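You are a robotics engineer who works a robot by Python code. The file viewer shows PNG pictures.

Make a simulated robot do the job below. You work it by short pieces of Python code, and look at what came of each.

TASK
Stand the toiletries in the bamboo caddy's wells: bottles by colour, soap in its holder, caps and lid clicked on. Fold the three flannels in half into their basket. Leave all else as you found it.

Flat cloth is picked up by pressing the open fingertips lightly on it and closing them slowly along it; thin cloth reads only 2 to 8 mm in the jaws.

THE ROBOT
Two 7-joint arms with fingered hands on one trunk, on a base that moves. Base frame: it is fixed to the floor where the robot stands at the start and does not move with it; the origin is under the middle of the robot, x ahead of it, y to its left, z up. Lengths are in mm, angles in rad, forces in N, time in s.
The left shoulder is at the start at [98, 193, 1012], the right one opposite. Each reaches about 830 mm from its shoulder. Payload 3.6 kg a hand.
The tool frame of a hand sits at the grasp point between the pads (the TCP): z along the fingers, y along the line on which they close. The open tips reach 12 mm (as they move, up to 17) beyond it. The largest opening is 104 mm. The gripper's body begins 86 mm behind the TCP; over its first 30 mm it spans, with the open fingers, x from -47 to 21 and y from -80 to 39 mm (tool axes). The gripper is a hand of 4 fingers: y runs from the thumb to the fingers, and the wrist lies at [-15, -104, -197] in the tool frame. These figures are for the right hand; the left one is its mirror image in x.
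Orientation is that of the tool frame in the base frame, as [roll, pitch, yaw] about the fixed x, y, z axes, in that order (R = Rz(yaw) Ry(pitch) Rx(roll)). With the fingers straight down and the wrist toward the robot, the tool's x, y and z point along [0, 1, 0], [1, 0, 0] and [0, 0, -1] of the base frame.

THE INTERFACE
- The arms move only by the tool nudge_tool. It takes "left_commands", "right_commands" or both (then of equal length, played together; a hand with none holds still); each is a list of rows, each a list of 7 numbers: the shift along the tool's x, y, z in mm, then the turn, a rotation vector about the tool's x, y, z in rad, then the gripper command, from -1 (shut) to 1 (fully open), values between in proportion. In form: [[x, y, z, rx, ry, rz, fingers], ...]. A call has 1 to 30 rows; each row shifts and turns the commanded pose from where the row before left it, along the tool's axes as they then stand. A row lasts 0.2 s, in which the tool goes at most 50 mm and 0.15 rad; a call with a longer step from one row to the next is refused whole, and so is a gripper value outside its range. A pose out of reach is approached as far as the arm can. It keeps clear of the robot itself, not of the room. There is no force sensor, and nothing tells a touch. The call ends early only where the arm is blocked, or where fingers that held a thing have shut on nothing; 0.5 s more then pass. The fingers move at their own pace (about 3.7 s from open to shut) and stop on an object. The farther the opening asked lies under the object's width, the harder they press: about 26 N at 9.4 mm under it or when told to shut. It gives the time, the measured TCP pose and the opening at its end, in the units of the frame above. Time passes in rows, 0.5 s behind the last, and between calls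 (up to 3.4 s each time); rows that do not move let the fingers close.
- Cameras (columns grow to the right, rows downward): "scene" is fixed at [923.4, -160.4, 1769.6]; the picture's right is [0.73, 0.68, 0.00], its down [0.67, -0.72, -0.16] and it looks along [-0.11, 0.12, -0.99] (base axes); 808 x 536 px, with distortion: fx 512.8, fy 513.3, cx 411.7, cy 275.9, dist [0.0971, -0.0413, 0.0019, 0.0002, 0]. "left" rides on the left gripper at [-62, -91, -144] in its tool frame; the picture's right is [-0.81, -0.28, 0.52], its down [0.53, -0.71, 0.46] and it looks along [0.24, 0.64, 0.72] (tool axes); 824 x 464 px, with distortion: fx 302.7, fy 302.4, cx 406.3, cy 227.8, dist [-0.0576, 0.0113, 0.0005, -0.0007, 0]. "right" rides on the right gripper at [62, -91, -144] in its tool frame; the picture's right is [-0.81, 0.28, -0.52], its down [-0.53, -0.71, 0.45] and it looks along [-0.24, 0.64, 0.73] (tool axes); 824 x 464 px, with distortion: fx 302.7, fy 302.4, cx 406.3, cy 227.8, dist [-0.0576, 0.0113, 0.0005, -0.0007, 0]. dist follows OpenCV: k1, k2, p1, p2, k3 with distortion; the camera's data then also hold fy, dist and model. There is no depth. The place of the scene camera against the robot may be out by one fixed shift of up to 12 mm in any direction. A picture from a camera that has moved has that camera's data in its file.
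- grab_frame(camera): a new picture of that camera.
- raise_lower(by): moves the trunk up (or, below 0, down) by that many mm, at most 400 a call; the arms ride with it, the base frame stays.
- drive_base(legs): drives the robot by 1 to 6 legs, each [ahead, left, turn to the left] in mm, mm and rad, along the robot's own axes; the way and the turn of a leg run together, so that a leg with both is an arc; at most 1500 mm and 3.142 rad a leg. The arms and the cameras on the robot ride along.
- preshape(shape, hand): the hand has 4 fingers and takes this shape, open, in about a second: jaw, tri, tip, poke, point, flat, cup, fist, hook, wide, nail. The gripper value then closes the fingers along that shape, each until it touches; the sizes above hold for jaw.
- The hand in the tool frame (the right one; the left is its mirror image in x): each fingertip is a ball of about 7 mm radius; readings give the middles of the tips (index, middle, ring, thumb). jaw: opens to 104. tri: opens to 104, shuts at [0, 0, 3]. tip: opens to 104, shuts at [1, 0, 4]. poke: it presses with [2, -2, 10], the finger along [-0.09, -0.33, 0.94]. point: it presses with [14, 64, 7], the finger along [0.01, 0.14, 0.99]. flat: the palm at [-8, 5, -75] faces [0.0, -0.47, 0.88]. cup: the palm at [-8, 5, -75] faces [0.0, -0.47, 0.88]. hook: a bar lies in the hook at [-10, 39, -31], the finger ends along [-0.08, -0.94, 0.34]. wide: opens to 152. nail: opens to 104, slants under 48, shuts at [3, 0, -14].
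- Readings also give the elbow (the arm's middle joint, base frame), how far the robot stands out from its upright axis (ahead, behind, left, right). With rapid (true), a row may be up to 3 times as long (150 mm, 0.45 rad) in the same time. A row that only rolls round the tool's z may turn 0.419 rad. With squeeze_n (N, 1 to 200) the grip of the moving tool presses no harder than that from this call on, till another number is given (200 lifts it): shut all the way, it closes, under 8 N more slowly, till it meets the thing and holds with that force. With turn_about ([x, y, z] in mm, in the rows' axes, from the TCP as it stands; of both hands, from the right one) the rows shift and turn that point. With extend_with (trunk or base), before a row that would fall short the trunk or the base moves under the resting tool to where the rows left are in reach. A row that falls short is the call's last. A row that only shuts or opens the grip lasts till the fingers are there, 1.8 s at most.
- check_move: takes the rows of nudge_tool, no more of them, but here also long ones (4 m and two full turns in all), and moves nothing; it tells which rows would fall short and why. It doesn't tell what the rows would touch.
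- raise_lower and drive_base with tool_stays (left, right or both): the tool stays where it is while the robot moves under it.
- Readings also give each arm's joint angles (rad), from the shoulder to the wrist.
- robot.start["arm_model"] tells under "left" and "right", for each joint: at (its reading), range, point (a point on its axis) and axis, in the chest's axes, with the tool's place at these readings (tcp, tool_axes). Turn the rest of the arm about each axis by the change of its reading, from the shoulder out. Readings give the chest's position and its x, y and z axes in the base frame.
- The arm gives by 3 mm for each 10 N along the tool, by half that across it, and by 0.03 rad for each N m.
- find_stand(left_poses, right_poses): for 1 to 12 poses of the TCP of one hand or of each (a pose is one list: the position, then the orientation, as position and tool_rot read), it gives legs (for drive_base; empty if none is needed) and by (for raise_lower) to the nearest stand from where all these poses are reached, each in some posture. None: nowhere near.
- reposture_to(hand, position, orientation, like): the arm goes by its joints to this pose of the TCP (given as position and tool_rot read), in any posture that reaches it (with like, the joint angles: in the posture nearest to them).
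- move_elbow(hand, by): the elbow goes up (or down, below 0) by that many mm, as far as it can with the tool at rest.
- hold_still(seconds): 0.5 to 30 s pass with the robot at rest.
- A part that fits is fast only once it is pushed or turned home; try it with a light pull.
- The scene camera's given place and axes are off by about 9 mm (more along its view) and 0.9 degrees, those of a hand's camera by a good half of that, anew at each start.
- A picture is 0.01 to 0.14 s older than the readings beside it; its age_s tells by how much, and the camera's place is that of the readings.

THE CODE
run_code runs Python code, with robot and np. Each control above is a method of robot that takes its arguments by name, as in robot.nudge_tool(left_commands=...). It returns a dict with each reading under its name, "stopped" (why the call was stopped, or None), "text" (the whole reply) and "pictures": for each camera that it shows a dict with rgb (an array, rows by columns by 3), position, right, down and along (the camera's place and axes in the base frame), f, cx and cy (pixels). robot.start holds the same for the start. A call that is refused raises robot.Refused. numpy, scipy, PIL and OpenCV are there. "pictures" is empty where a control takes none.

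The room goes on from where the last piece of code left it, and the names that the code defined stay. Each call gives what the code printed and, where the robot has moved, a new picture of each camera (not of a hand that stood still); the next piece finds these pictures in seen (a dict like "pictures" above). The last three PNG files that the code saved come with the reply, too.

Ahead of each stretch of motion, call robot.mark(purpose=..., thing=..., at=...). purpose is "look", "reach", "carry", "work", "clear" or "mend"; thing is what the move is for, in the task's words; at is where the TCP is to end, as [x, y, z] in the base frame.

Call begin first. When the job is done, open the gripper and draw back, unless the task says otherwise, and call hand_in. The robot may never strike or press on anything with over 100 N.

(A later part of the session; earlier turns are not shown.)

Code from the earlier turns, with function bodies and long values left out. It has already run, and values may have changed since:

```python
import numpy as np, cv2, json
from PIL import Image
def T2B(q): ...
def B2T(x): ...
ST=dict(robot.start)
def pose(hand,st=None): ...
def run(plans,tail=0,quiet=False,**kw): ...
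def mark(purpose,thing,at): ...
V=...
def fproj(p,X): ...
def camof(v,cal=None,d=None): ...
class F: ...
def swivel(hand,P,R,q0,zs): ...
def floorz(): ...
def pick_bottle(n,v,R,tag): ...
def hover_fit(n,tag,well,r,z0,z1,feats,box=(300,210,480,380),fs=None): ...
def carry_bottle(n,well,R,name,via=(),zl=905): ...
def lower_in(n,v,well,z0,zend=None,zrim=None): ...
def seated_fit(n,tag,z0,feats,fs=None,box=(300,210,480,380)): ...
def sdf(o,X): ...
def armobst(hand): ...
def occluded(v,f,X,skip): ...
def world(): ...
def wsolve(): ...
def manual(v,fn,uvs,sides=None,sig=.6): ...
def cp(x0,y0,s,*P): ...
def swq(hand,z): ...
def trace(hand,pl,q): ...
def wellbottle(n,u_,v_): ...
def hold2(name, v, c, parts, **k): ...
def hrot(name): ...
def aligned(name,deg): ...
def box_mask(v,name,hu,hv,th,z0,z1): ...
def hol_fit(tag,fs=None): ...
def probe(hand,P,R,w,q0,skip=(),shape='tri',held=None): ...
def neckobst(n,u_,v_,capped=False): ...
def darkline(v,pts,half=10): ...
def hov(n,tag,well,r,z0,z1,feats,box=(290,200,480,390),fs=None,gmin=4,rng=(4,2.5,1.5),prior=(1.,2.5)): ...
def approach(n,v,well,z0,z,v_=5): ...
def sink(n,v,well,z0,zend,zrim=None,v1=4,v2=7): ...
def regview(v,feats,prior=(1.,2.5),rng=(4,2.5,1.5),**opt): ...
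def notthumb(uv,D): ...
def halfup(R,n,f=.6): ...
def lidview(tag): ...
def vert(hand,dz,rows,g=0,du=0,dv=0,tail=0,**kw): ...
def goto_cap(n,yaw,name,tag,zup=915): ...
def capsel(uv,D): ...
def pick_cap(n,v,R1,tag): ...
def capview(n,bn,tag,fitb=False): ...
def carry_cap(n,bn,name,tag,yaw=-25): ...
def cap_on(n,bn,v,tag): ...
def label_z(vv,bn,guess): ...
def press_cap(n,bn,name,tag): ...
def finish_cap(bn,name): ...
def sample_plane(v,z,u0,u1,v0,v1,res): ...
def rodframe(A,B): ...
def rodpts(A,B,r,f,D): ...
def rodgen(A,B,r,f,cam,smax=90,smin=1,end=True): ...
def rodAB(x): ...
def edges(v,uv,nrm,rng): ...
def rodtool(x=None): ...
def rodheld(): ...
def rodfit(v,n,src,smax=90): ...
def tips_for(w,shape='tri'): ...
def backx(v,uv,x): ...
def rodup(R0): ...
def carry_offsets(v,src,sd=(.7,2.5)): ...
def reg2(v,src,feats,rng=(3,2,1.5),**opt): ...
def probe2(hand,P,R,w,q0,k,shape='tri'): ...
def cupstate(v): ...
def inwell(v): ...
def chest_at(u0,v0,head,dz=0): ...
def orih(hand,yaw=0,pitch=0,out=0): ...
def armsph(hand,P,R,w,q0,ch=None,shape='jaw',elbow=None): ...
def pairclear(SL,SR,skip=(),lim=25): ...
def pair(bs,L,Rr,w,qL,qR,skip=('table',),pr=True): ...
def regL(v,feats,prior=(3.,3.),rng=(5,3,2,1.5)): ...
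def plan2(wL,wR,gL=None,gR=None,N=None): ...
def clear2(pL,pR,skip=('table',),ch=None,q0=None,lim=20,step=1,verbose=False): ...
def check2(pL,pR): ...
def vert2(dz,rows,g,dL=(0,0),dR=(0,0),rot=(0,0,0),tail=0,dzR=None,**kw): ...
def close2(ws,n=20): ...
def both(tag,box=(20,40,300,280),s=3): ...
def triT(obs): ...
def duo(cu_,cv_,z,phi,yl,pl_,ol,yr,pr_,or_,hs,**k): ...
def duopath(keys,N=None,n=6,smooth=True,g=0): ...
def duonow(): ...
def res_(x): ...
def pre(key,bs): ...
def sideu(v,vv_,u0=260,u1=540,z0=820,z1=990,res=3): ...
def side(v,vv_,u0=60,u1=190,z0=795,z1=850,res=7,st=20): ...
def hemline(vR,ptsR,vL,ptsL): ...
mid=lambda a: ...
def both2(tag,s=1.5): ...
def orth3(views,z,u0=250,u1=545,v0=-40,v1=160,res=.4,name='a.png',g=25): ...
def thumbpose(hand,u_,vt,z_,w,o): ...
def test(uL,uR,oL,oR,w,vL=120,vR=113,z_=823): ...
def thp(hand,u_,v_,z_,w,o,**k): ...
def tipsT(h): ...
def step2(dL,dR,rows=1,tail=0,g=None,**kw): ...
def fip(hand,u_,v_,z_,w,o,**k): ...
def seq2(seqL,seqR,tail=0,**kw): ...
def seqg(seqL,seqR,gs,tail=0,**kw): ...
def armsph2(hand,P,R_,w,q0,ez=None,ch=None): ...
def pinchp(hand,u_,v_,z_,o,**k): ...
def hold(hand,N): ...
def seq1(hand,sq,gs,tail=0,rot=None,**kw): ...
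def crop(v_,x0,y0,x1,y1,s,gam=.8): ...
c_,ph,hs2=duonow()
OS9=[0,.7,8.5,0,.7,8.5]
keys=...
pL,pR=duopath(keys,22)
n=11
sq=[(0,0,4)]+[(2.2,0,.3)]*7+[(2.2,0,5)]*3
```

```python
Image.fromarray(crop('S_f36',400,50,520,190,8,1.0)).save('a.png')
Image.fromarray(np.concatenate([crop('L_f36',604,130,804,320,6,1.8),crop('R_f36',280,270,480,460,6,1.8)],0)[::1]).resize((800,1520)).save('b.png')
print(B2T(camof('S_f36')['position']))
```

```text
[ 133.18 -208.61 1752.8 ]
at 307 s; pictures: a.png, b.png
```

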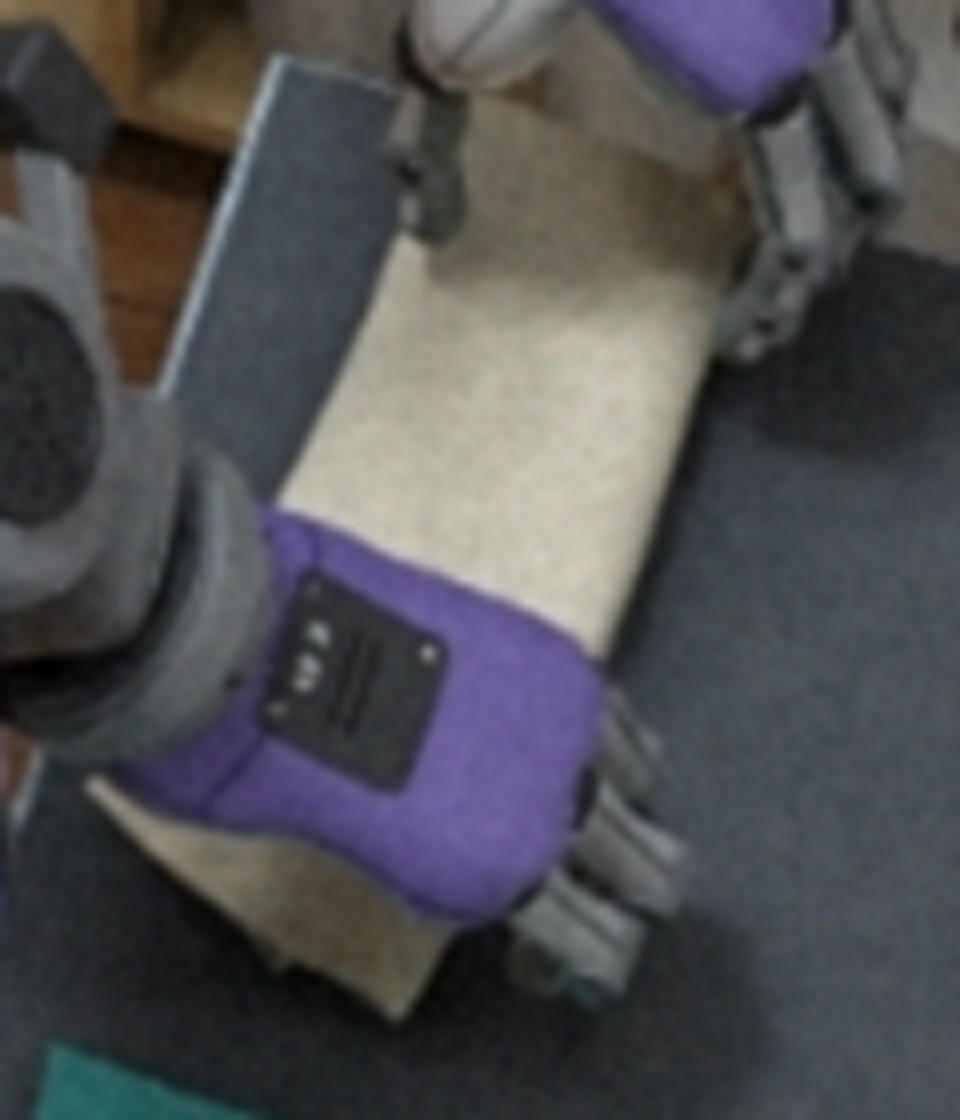

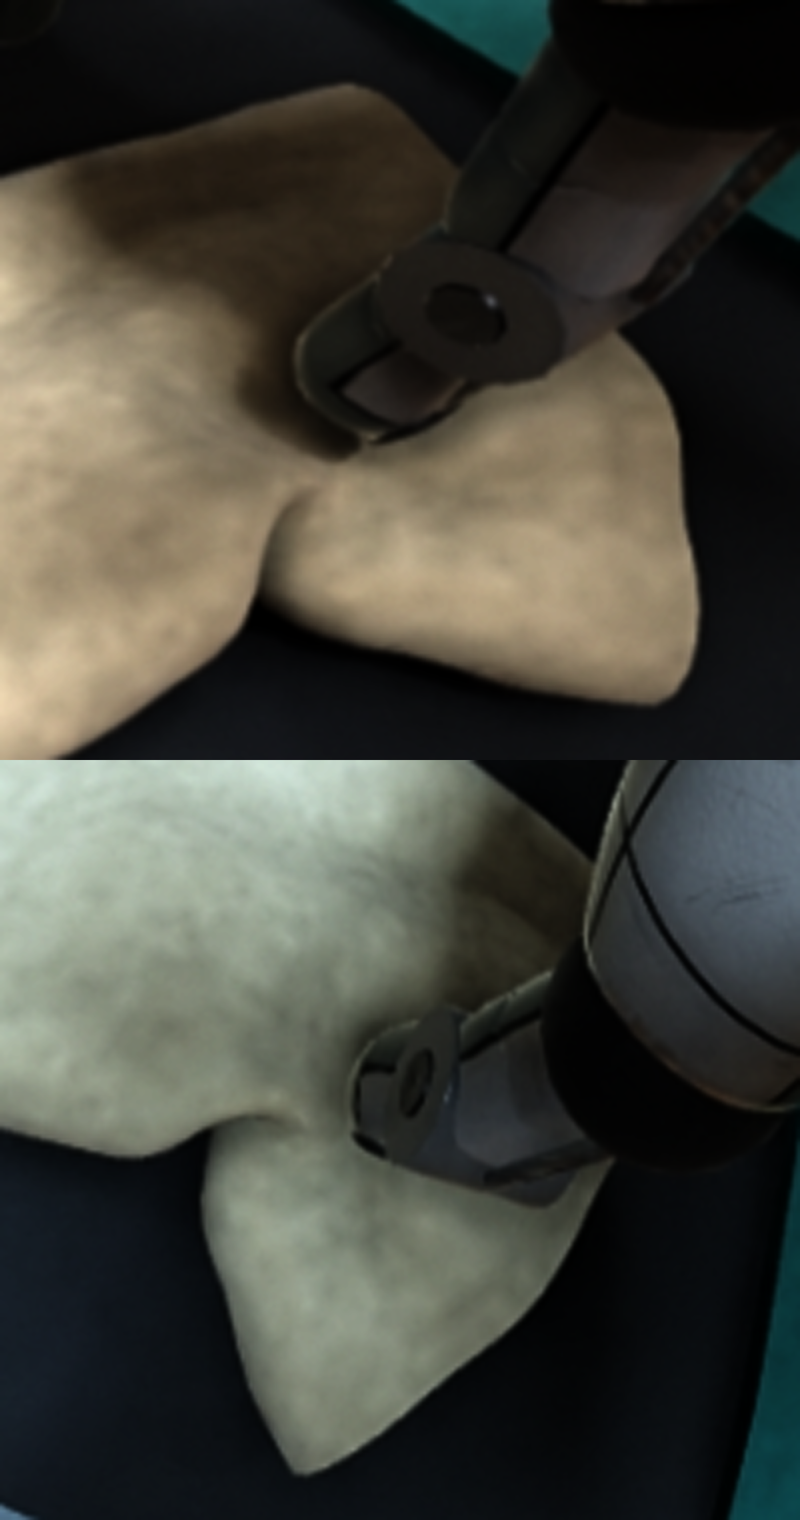

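```python
def samp(v_,X):
    cam=camof(v_);uv=fproj(cam,X.reshape(-1,3)).astype(np.float32).reshape(*X.shape[:2],2)
    g=cv2.cvtColor(V[v_][1]['rgb'],cv2.COLOR_RGB2GRAY).astype(np.float32)
    return cv2.remap(g,uv[...,0],uv[...,1],cv2.INTER_CUBIC,borderValue=np.nan)
def sweep(va,vb,u0,u1,v0,v1,zs,res=.5,win=25):
    uu,vv=np.meshgrid(np.arange(u1,u0,-res),np.arange(v1,v0,-res),indexing='ij');sc=[]
    for z_ in zs:
        X=T2B(np.stack([uu,vv,np.full_like(uu,z_)],-1).reshape(-1,3)).reshape(*uu.shape,3)
        a_,b_=[np.log(np.nan_to_num(samp(x,X),nan=100).clip(1)) for x in(va,vb)]
        a_,b_=[np.clip(cv2.GaussianBlur(x,(0,0),1.)-cv2.GaussianBlur(x,(0,0),4.),-.02,.02) for x in(a_,b_)]
        f=lambda x:cv2.GaussianBlur(x,(0,0),win/2.5)
        sc.append(f(a_*b_)/np.sqrt(f(a_*a_)*f(b_*b_)+1e-12))
    sc=np.array(sc);return uu,vv,np.array(zs)[sc.argmax(0)],sc.max(0)
uu,vv,zz,cc=sweep('R_f36','L_f36',20,135,140,345,np.arange(804,842,1.))
for u_ in range(120,25,-8):
    i=np.abs(uu[:,0]-u_).argmin();print(u_,' '.join('%3d/%d'%(zz[i,j]-800,cc[i,j]*10) for j in [np.abs(vv[0]-x).argmin() for x in range(330,145,-15)]))
```

```text
120   8/2  18/7  15/8  17/9  17/9  19/9  20/9  15/9  14/9  10/8   8/7   6/5  19/6
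112   9/2  30/7  27/8  26/9  27/9  24/9  24/9  22/9  21/9  18/9  17/8  17/7  21/5
104   9/2  32/7  30/9  28/9  26/9  24/9  23/9  22/8  22/9  21/9  21/9  20/8  21/4
96  39/1  31/7  28/8  25/7  24/8  22/8  20/8  20/8  20/8  21/8  20/8  20/7  20/3
88  39/3  29/6  25/8  24/9  22/9  21/8  19/9  19/8  19/8  19/8  20/8  20/7  12/3
80  31/1  24/6  23/8  25/9  23/8  22/8  20/9  20/8  20/7  21/6  22/6  22/5  25/2
72   4/0  22/4  23/7  25/9  25/8  23/9  21/9  21/8  24/7  26/7  25/7  24/5  25/0
64   4/0  19/2  23/6  24/8  25/9  23/9  21/8  21/9  25/8  27/8  25/7  25/1   4/1
56   4/1  17/0  24/4  23/8  23/8  23/9  21/9  21/9  25/8  28/8  25/5  35/1  34/2
48   4/5   4/4   4/7  23/9  22/9  21/8  21/9  22/9  24/8  27/8  22/5  19/3   4/4
40   4/8  18/7  21/8  22/9  20/9  20/9  21/9  22/9  24/8  17/6  20/7  19/7  23/7
32  23/6  39/7  25/8  20/8  18/9  19/9  21/9  20/8   4/9  13/7  10/7  19/7  21/8
at 307 s; pictures: none, as the robot has not moved
```

```python
oL5=(0,2.5,6);oR5=(-6,2.5,6)
aL=[pinchp('left',81,318,838,oL5,v=12),pinchp('left',80,318,821,oL5,v=6)];aR=[pinchp('right',70,167,838,oR5,v=12),pinchp('right',69,167,821,oR5,v=6)]
pL,pR=plan2(aL,aR,59,59)
clear2(pL,pR)
mark('mend','cream flannel: pinch its middle again',pR[0][-1])
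res=run({'left':pL,'right':pR});print(tipsT('left'),tipsT('right'))
both2('f37')
orth3(('R_f37','L_f37','S_f37'),815,u0=-10,u1=170,v0=115,v1=365,res=.5,name='b.png')
```

```text
rows 6 clear {'LR': (-2.8, 3)} ikerr [0. 0.] 
  qL [ 2.38  0.96 -1.74  2.35  0.92 -1.3   1.55] [-115.  630. 1040.] qR [ 2.49  0.56 -1.84  2.28 -2.18  1.44 -1.2 ] [ -50. -139. 1079.]
left rows 6 err [ 0.53  0.44 -0.18] [ 0.33  0.   -0.12]
right rows 6 err [0.27 0.37 1.02] [0.32 0.14 0.12]
t 309.6 stopped: None
left T [ 80.4 318.8 824. ] w 59.2 elbowT [-116.  629. 1043.] q [2.379, 0.958, -1.759, 2.34, 0.909, -1.29, 1.55]
   tips [[-5.7, 37.3, 4.0], [10.8, 35.5, 3.8], [28.4, 37.3, -0.1], [0.6, -38.1, 3.1]]
right T [ 69.1 167.1 825.2] w 58.8 elbowT [ -51. -140. 1079.] q [2.473, 0.569, -1.834, 2.272, -2.185, 1.429, -1.204]
   tips [[6.7, 36.8, 3.7], [-9.3, 35.2, 4.0], [-28.1, 36.8, 0.4], [-0.1, -37.7, 2.6]]
   TEXT ["left joints allow a turn about the tool's z of: [4.189, -1.571]", "right joints allow a turn about the tool's z of: [4.887, -1.047]"]
[[117.8 312.8 822.2]
 [116.  329.2 820.7]
 [117.7 347.1 822.9]
 [ 42.5 319.  819.2]] [[106.5 170.1 823.7]
 [103.3 154.5 821.6]
 [102.8 135.4 823.2]
 [ 31.8 171.3 821.1]]
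at 310 s; pictures: scene, right, left, a.png, b.png
```

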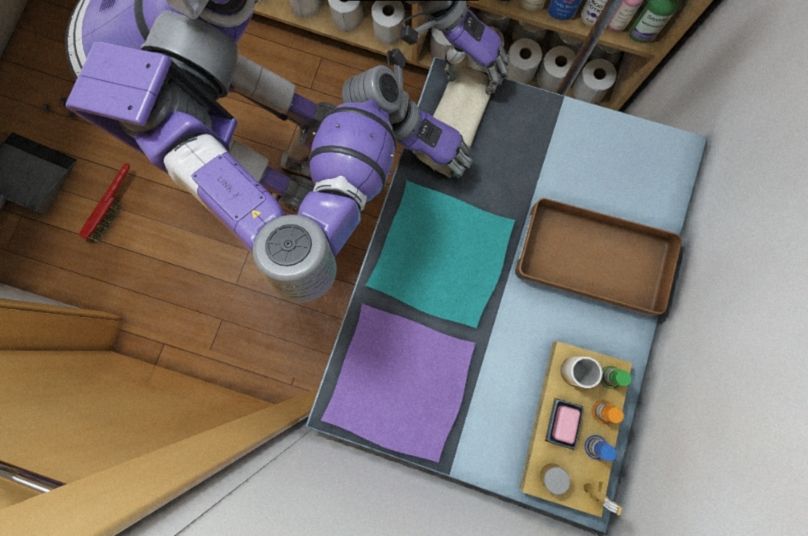

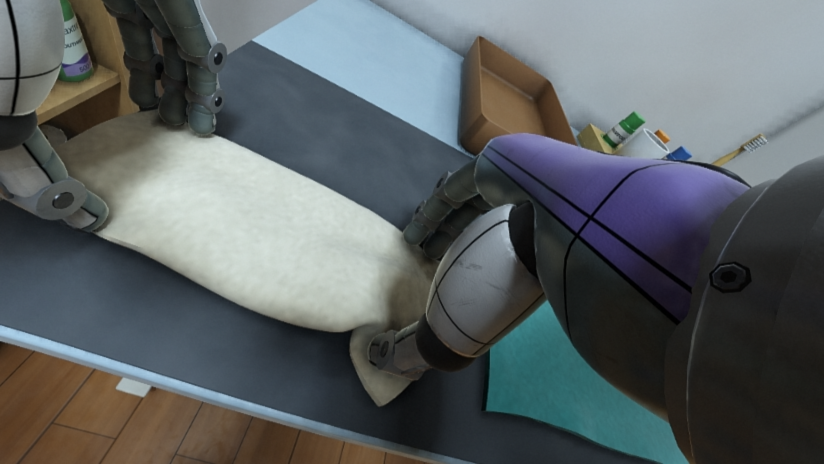

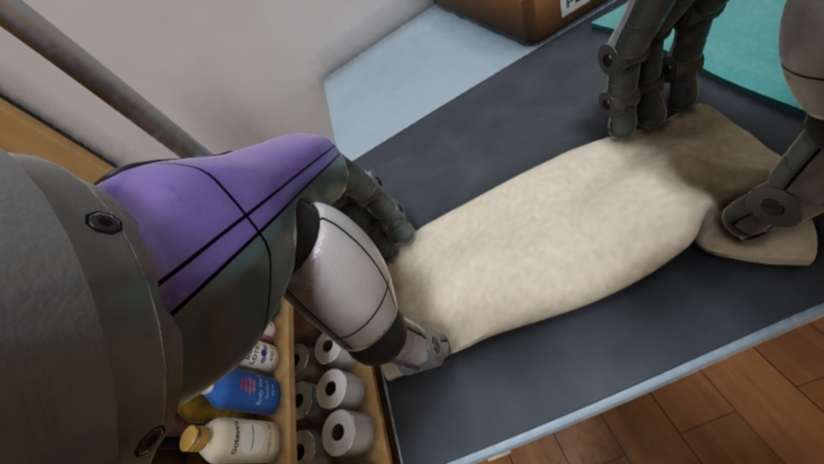

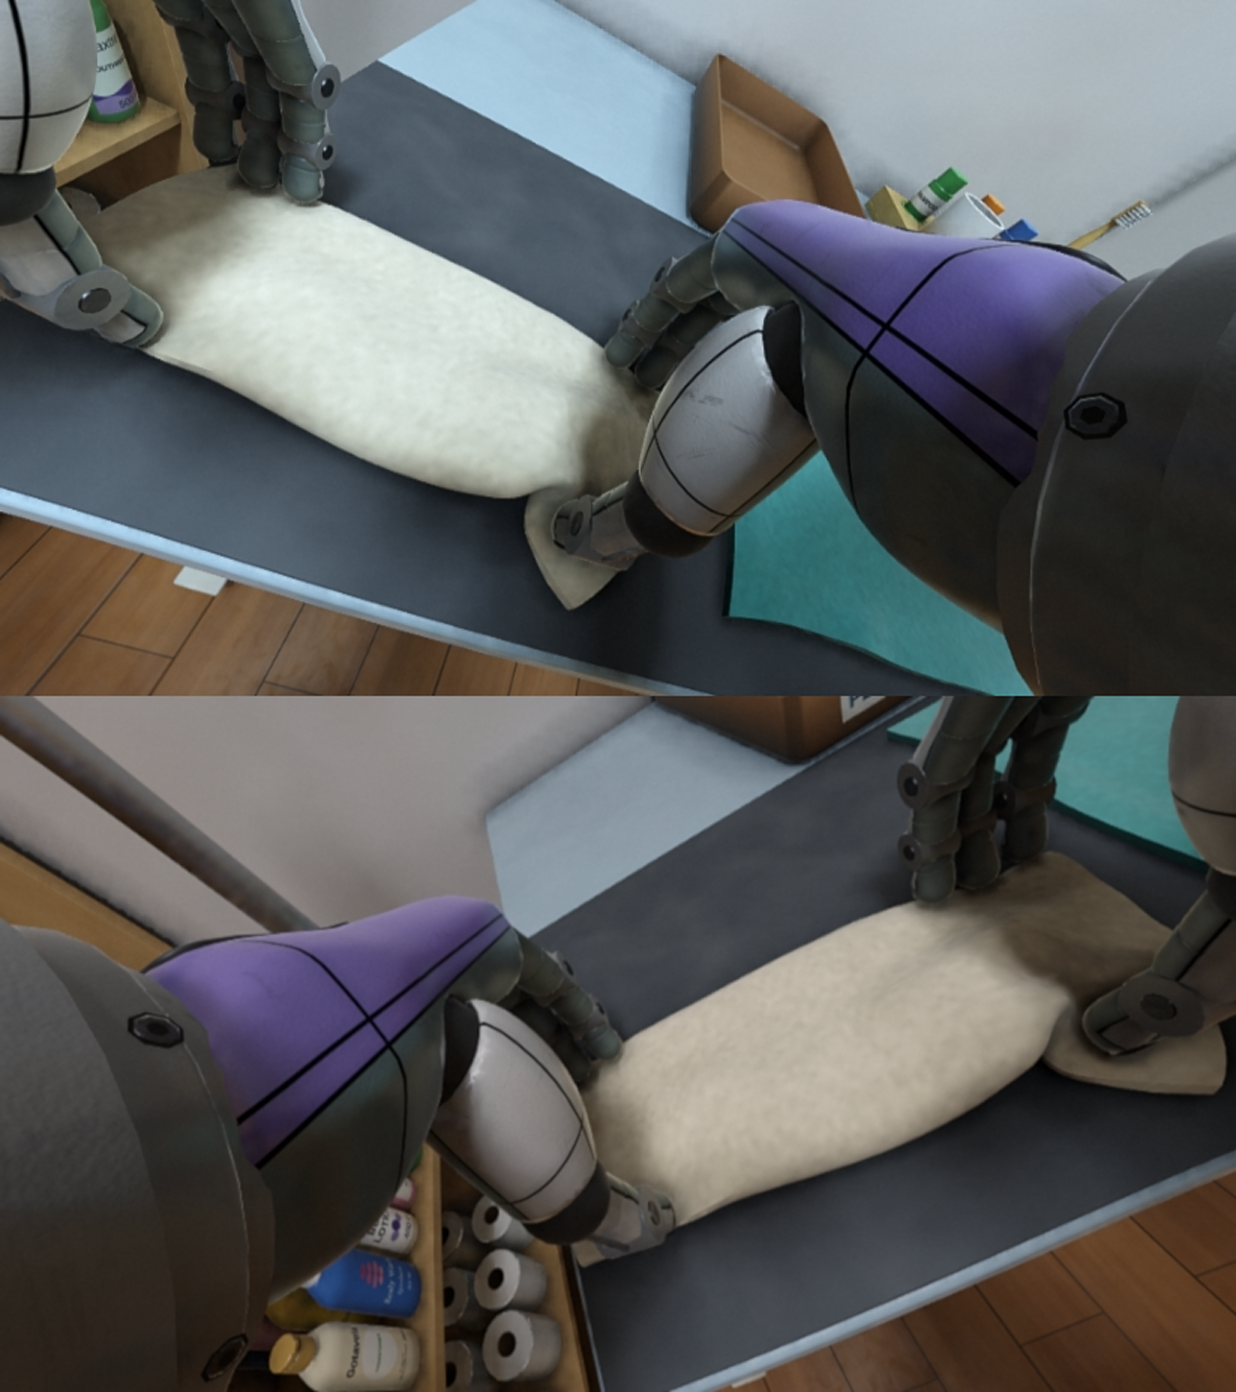

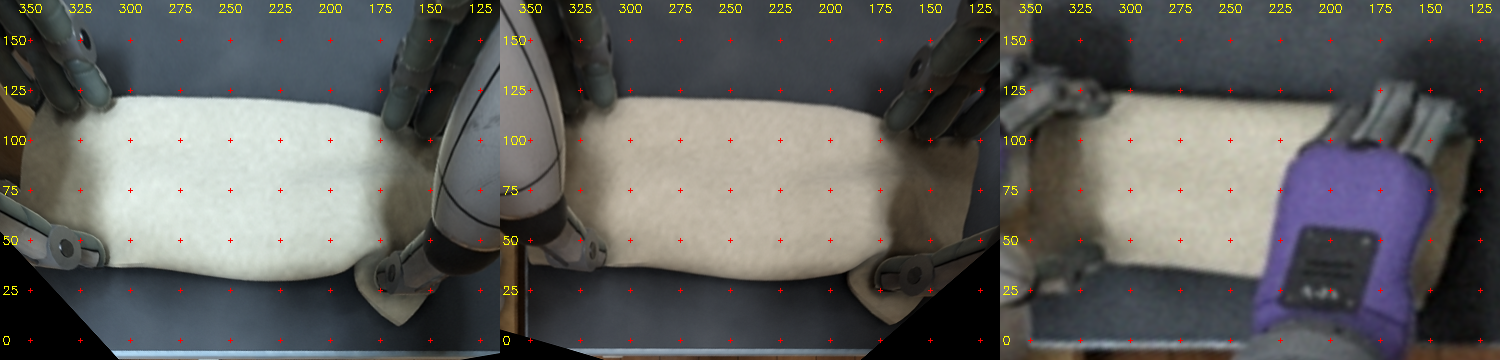

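```python
ws=list(59-4.0*np.arange(1,8))
seqg([(0,0,0)]*7,[(0,0,-.15)]*7,ws,squeeze_n=20)
both2('f38')
orth3(('R_f38','L_f38','S_f38'),815,u0=-10,u1=170,v0=115,v1=365,res=.5,name='b.png')
```

```text
left asked [0 0 0] went [0.  0.  0.3] tips [[102.7, 329.4, 820.2], [62.5, 318.4, 821.4]] w 26.7 None
right asked [ 0.  0. -1.] went [ 0.   0.1 -0.9] tips [[90.3, 154.4, 820.7], [51.7, 169.5, 821.1]] w 29.1 None
at 312 s; pictures: scene, right, left, a.png, b.png
```

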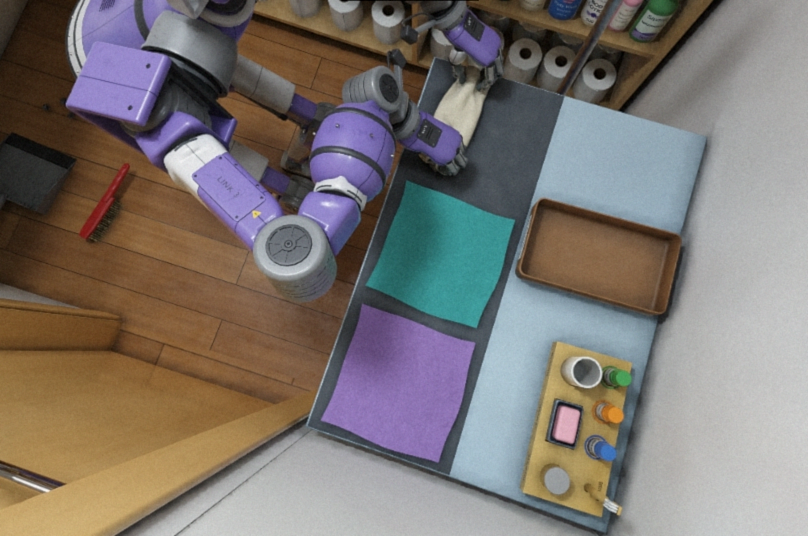

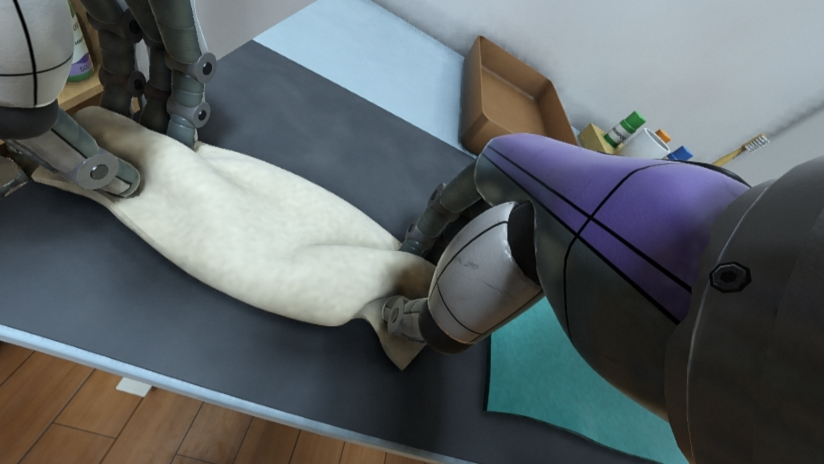

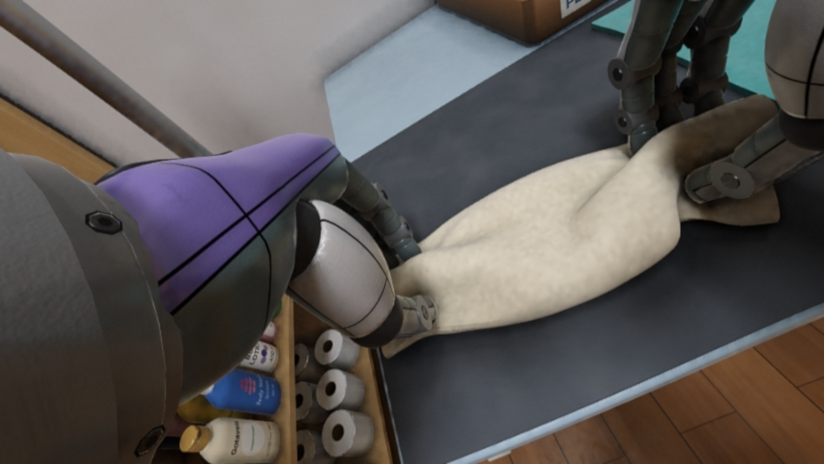

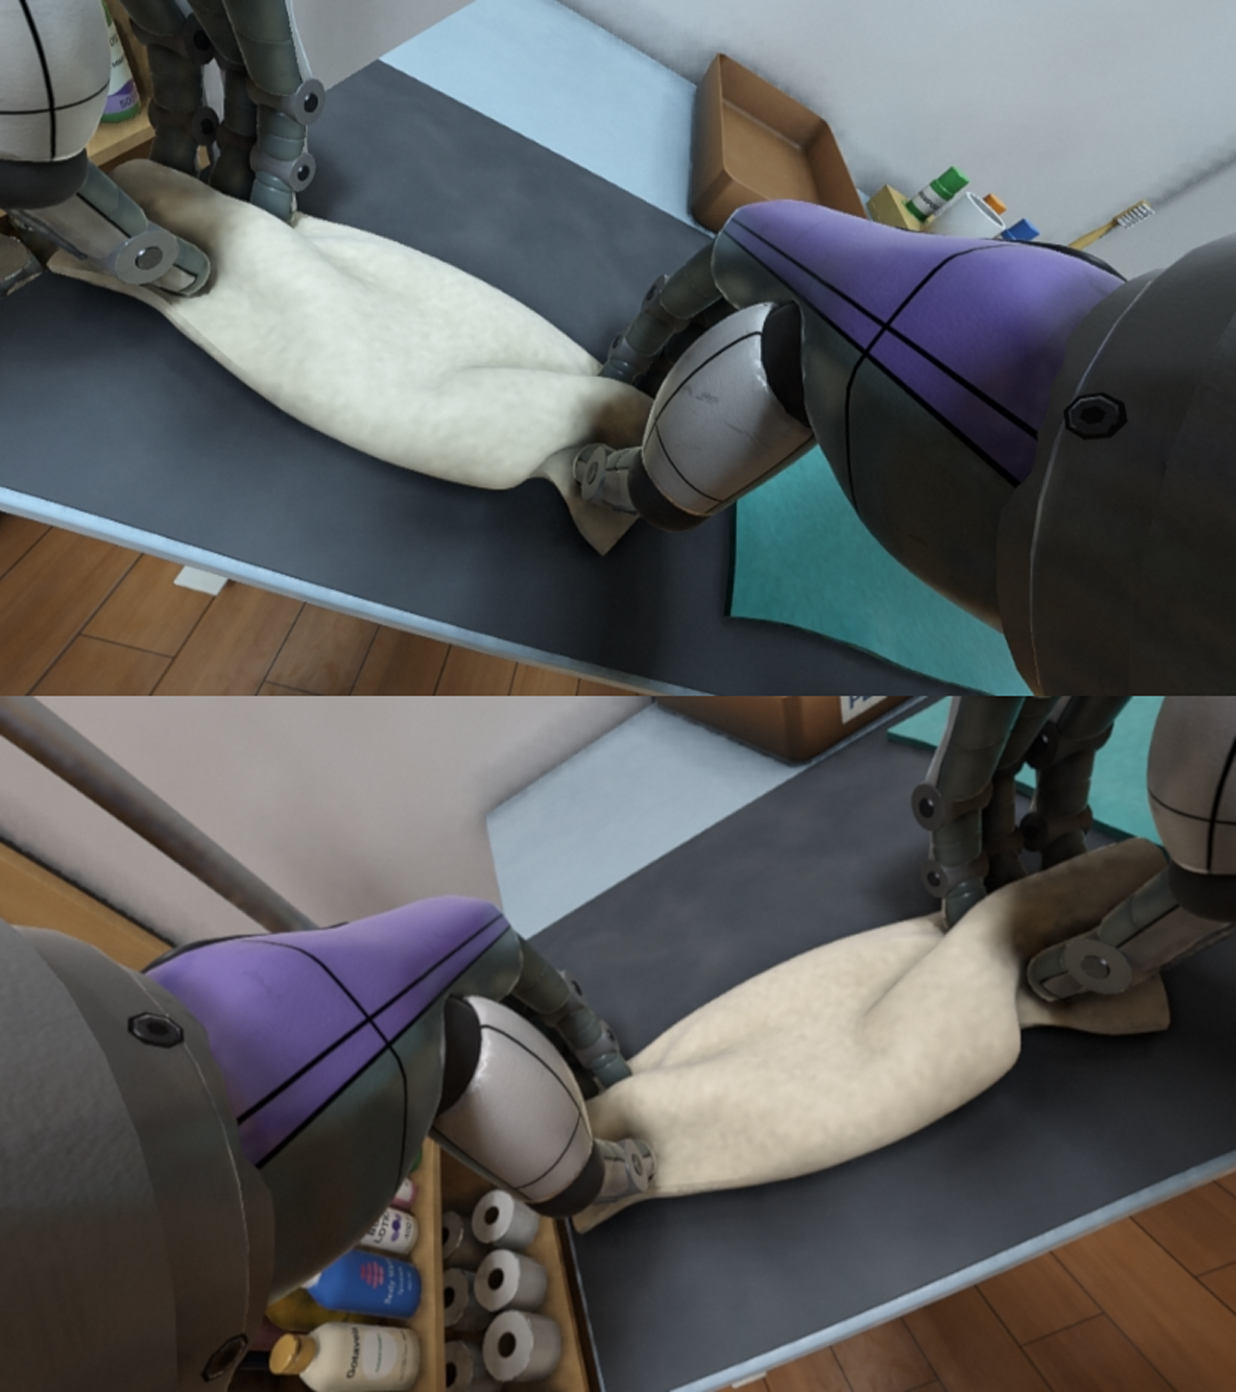

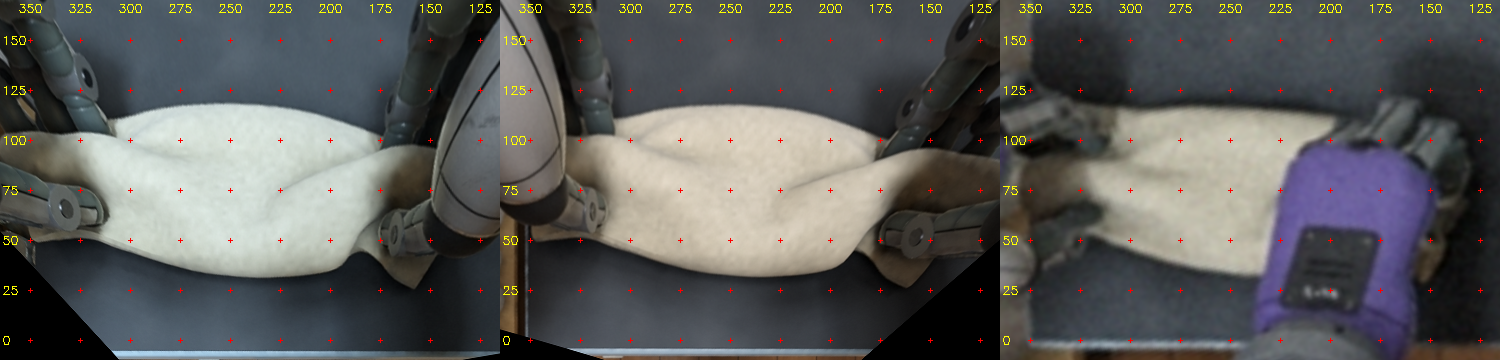

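```python
uu,vv,zz,cc=sweep('R_f38','L_f38',20,135,140,345,np.arange(804,862,1.),win=16)
print('   ',' '.join('%5d'%x for x in range(325,160,-10)))
for u_ in range(115,35,-5):
    i=np.abs(uu[:,0]-u_).argmin();print('%3d'%u_,' '.join('%3d/%d'%(zz[i,j]-800,cc[i,j]*10) for j in [np.abs(vv[0]-x).argmin() for x in range(325,160,-10)]))
print(triT([('L_f38',(762,95))]+[('R_f38',(500,300))])[0])
Image.fromarray(np.concatenate([crop('L_f38',604,60,824,250,5,1),crop('R_f38',20,70,240,260,5,1)],0)).save('a.png')
Image.fromarray(crop('S_f38',400,50,520,190,8,1.0)).save('b.png')
```

```text
325   315   305   295   285   275   265   255   245   235   225   215   205   195   185   175   165
115   4/2  26/3  10/6  15/7  19/9  20/8  20/8  21/8  21/8  20/8  13/8  12/9  10/9   9/9   8/9   4/7  36/2
110   4/5  31/5  15/7  18/8  21/9  22/9  24/9  26/9  26/9  24/8  18/8  16/8  13/9  11/9   9/9   6/7  54/2
105   6/6  11/7  22/6  20/8  23/8  25/8  26/9  27/9  26/9  24/8  23/8  21/8  19/8  15/8  12/8  51/6  49/3
100  13/6  15/8  23/6  23/8  25/8  27/8  28/9  27/9  36/9  36/9  25/8  24/8  22/8  19/7  16/8  50/4  48/5
 95  16/5  22/8  23/6  25/6  25/9  28/8  28/8  36/8  42/9  39/9  24/7  24/8  23/8  21/7  20/6  37/5  41/4
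 90  28/3  27/7  26/7  25/6  27/9  26/9  25/8  22/8  44/8  45/9  20/8  20/7  22/7  24/5  27/4  10/4  29/3
 85  49/4  35/8  32/8  28/5  29/8  26/9  25/8  47/7  19/8  18/9  17/8  41/6  37/4  34/3  30/4  16/6  30/4
 80  42/2  38/8  36/8  33/6  32/8  29/8  26/7  50/7  19/9  18/9  18/8  44/5  33/4  38/4  32/6  27/7  35/6
 75  44/3  34/7  35/8  35/8  34/8  32/7  27/7  24/6  19/8  18/8  20/7  29/6  33/7  34/4  34/8  40/9  39/5
 70  51/3  33/5  29/8  32/6  33/8  32/8  29/8  25/6  21/8  20/8  22/7  30/8  35/8  36/7  38/8  41/8  35/3
 65  16/3  35/5  58/5  46/6  32/7  32/8  30/8  27/7  23/8  21/8  23/7  30/8  35/9  36/8  19/7  24/7  20/4
 60  17/4  40/5  16/7  19/8  27/6  29/7  29/9  27/8  24/8  23/7  25/6  32/8  35/9  35/8  24/8  23/7  24/4
 55   4/7   5/7  16/8  17/8  19/8  26/7  28/8  28/9  26/8  25/8  28/7  32/8  34/8  32/7  24/8  39/4  27/4
 50  12/8  12/8  14/9  17/9  19/9   4/8  25/7  27/9  27/9  28/8  29/9  30/8  29/7  24/7  19/5   5/7  31/2
 45  22/6   6/7  14/9  15/9  19/9  21/9  24/8  25/8  27/9  28/9  28/8  26/7  25/8  14/8  10/6   6/8  22/3
 40  27/5   4/7   5/8  14/8  14/9  14/9  22/9   4/8   4/8   4/8   4/8   5/8   9/8  12/8  11/6   5/7   4/6
[102.4  79.6 794. ]
at 312 s; pictures: a.png, b.png
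```

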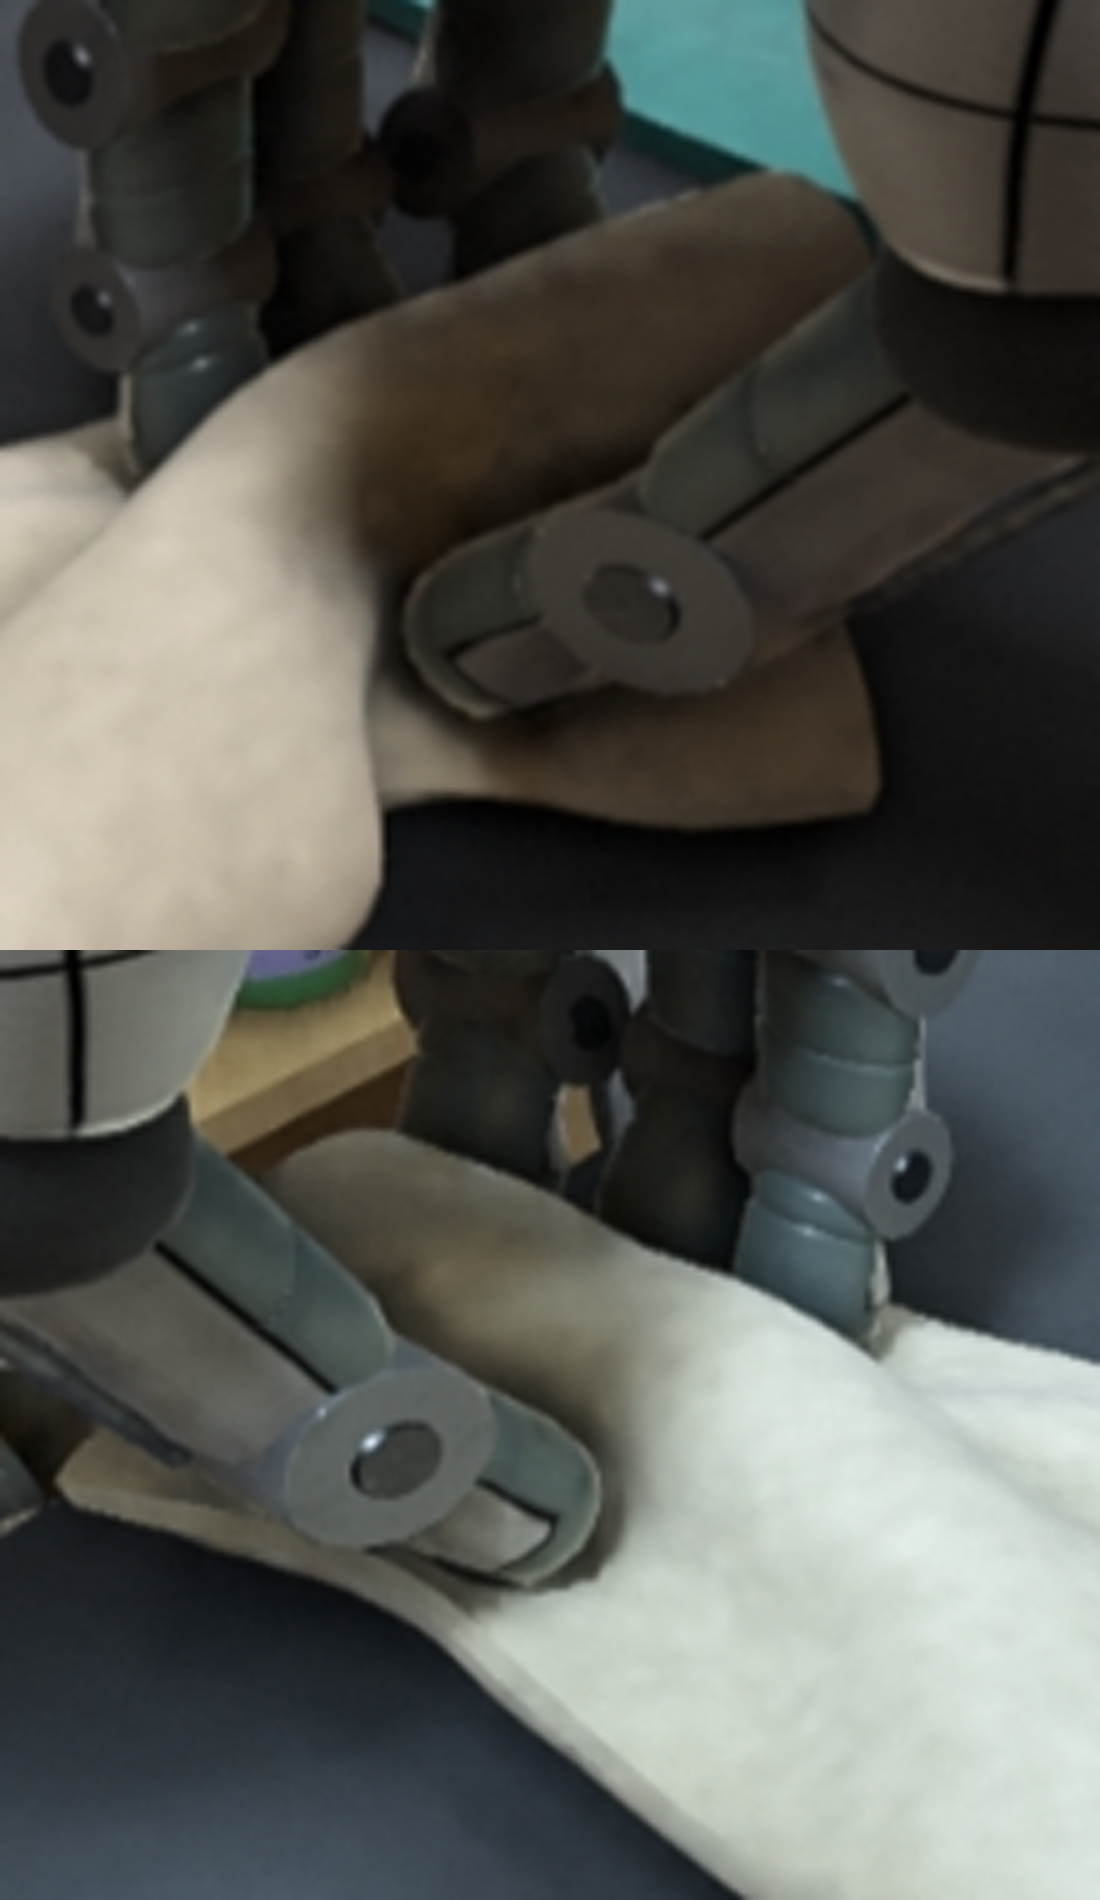

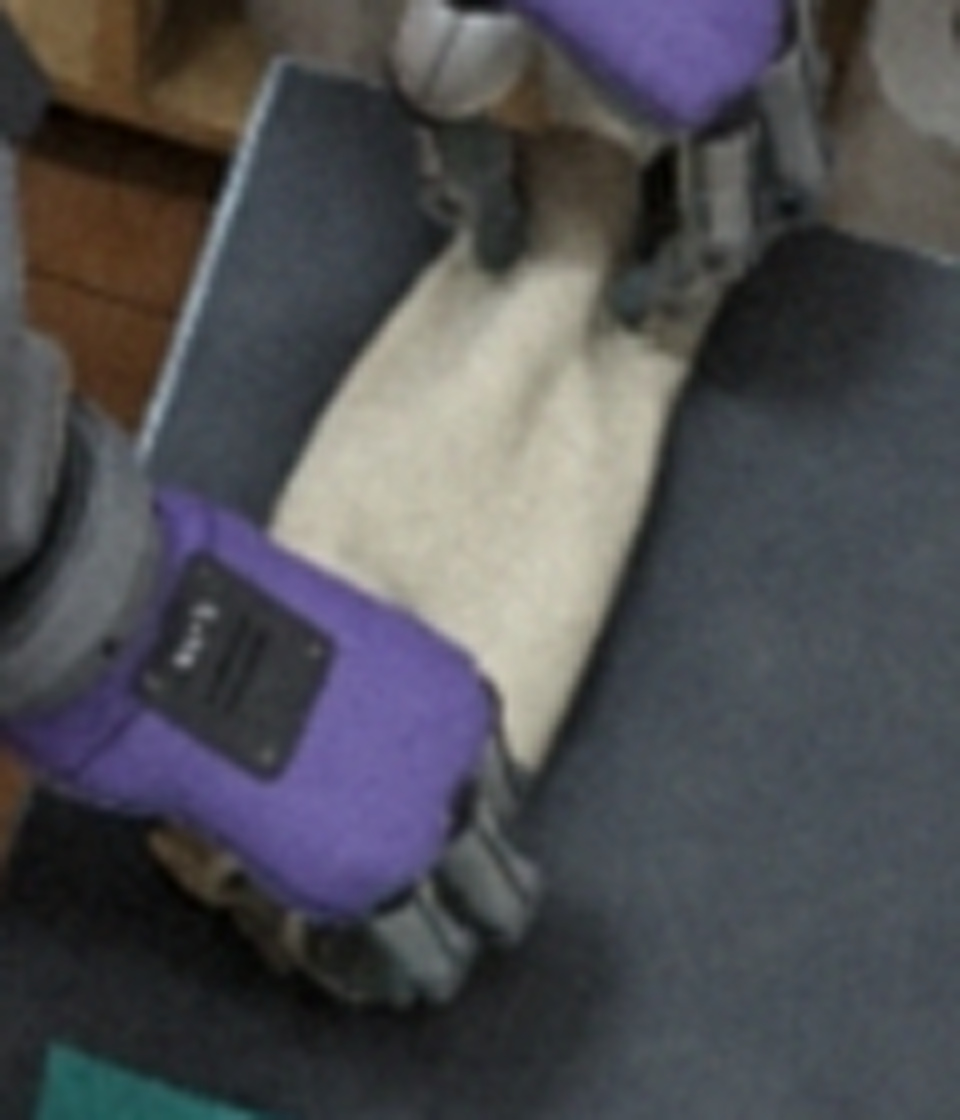

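```python
sq=[(0,0,3),(0,0,3.5),(0,0,3),(0,0,2),(0,0,1),(0,0,0)]
seqg(sq,sq,[23,19,15,11,0,0],tail=1,squeeze_n=20)
print(ST['left_fingertips'],ST['right_fingertips'])
both2('f39')
```

```text
left asked [ 0.   0.  12.5] went [-0.1 -0.3 12.1] tips [[93.1, 329.4, 833.0], [73.1, 317.6, 835.5]] w 10.5 None
right asked [ 0.   0.  12.5] went [ 0.3 -0.3 11.8] tips [[80.3, 155.6, 833.0], [62.9, 168.7, 835.2]] w 9.5 None
[[-6.5, 12.4, 4.1], [11.2, 12.7, 2.9], [28.6, 9.4, 0.6], [-0.8, -7.2, 0.7]] [[5.9, 12.2, 3.9], [-10.3, 11.9, 2.4], [-28.6, 7.5, 1.0], [1.1, -6.7, 0.8]]
at 314 s; pictures: scene, right, left, a.png
```

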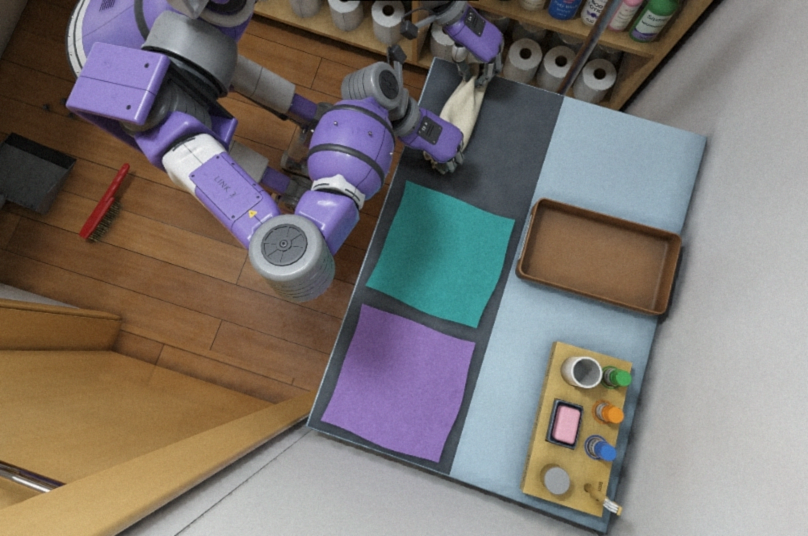

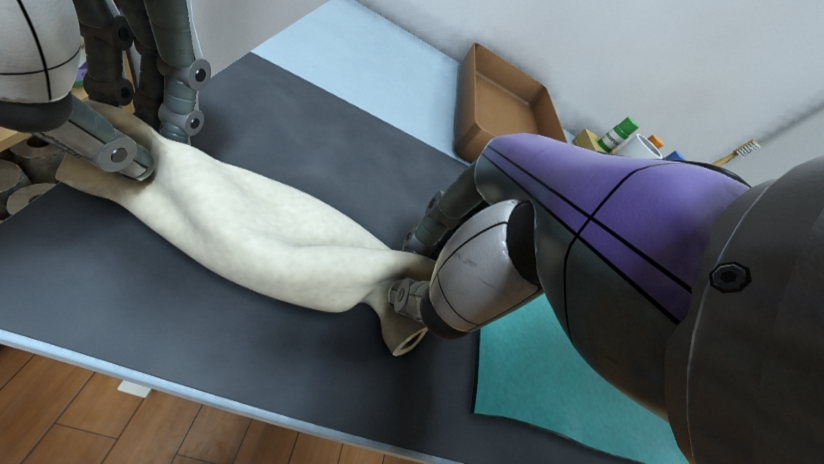

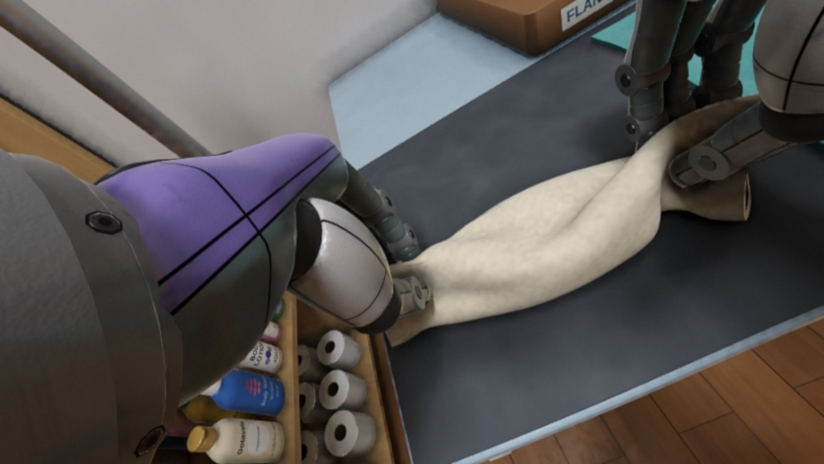

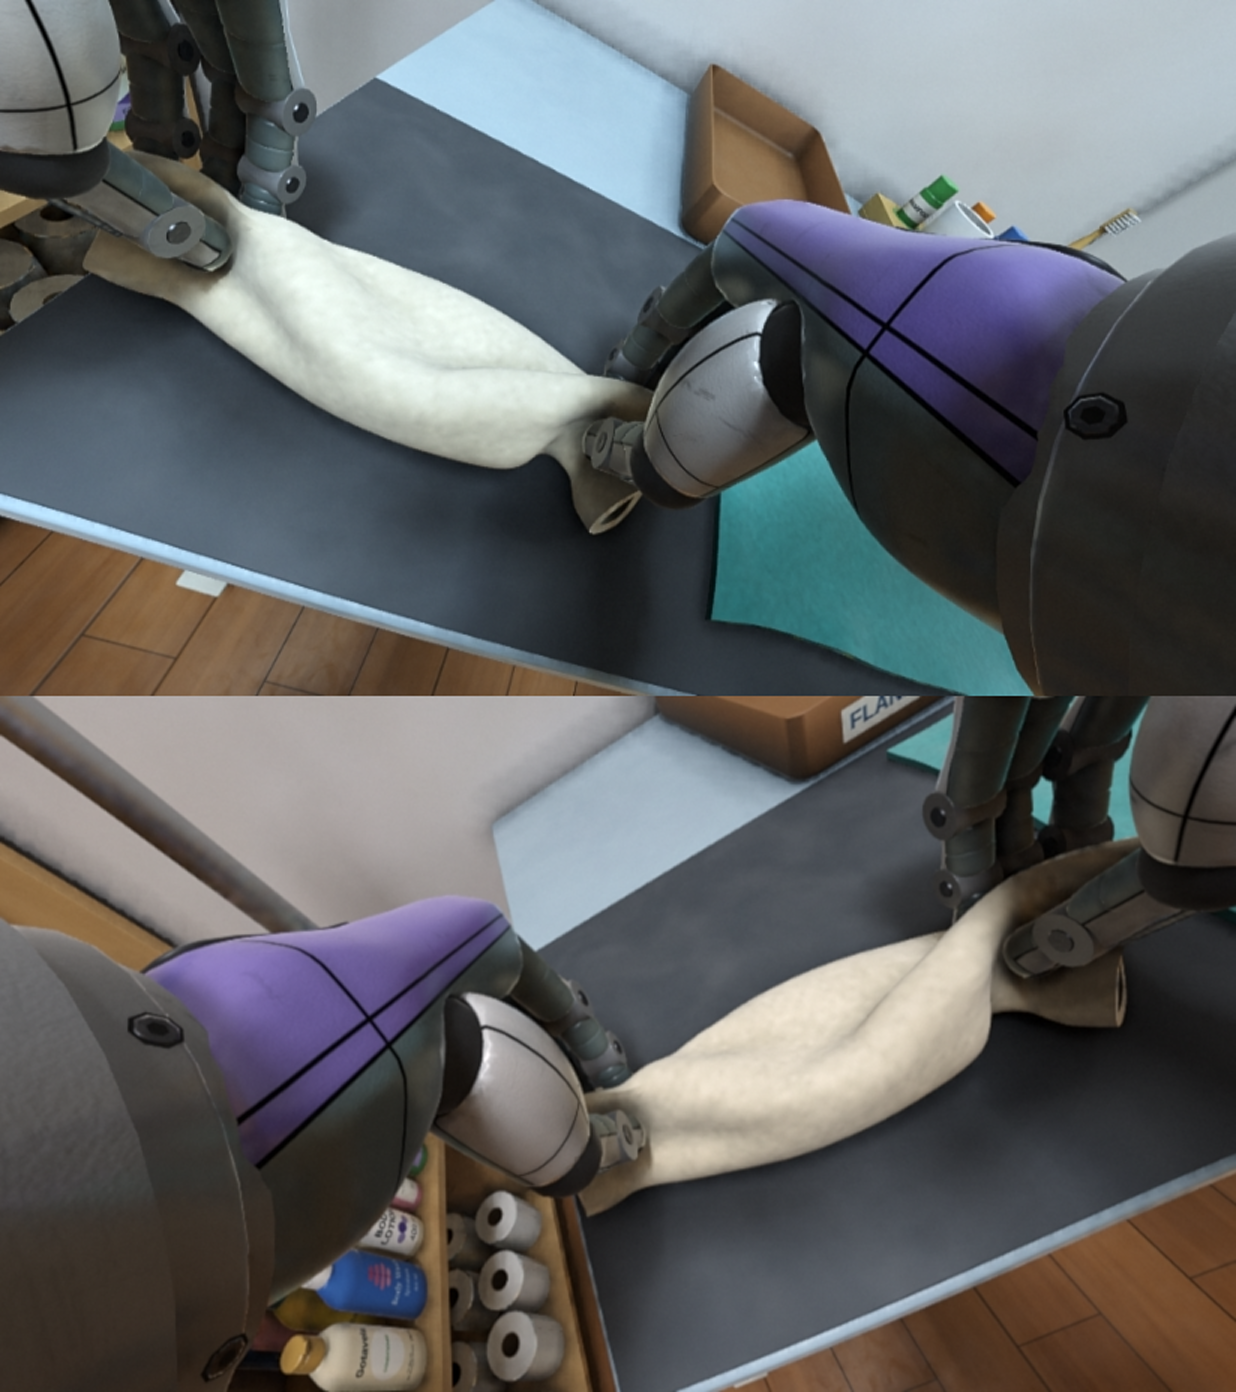

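```python
sq=[(0,0,4),(0,0,7),(0,0,10),(0,0,12),(0,0,12),(0,0,10),(0,0,5)]
mark('mend','cream flannel: lift it so its flaps drop',pose('right')[0]+[0,0,60])
seqg(sq,sq,[0]*7,squeeze_n=20)
print(ST['left_fingertips'],ST['right_fingertips'])
both2('f40')
Image.fromarray(crop('S_f40',400,40,520,190,8,1.0)).save('b.png')
```

```text
left asked [ 0  0 60] went [-0.5  0.7 60.4] tips [[91.9, 329.6, 892.9], [72.9, 319.1, 894.3]] w 7.0 None
right asked [ 0  0 60] went [-0.4  0.4 60.3] tips [[79.5, 153.8, 892.3], [62.5, 169.1, 895.5]] w 6.3 None
[[-4.6, 13.4, 4.0], [10.8, 11.9, 3.3], [27.5, 5.4, 1.1], [0.2, -7.0, 2.2]] [[5.9, 12.2, 3.9], [-12.6, 11.6, 3.2], [-27.5, 5.3, -0.7], [1.1, -6.7, 0.8]]
at 316 s; pictures: scene, right, left, a.png, b.png
```

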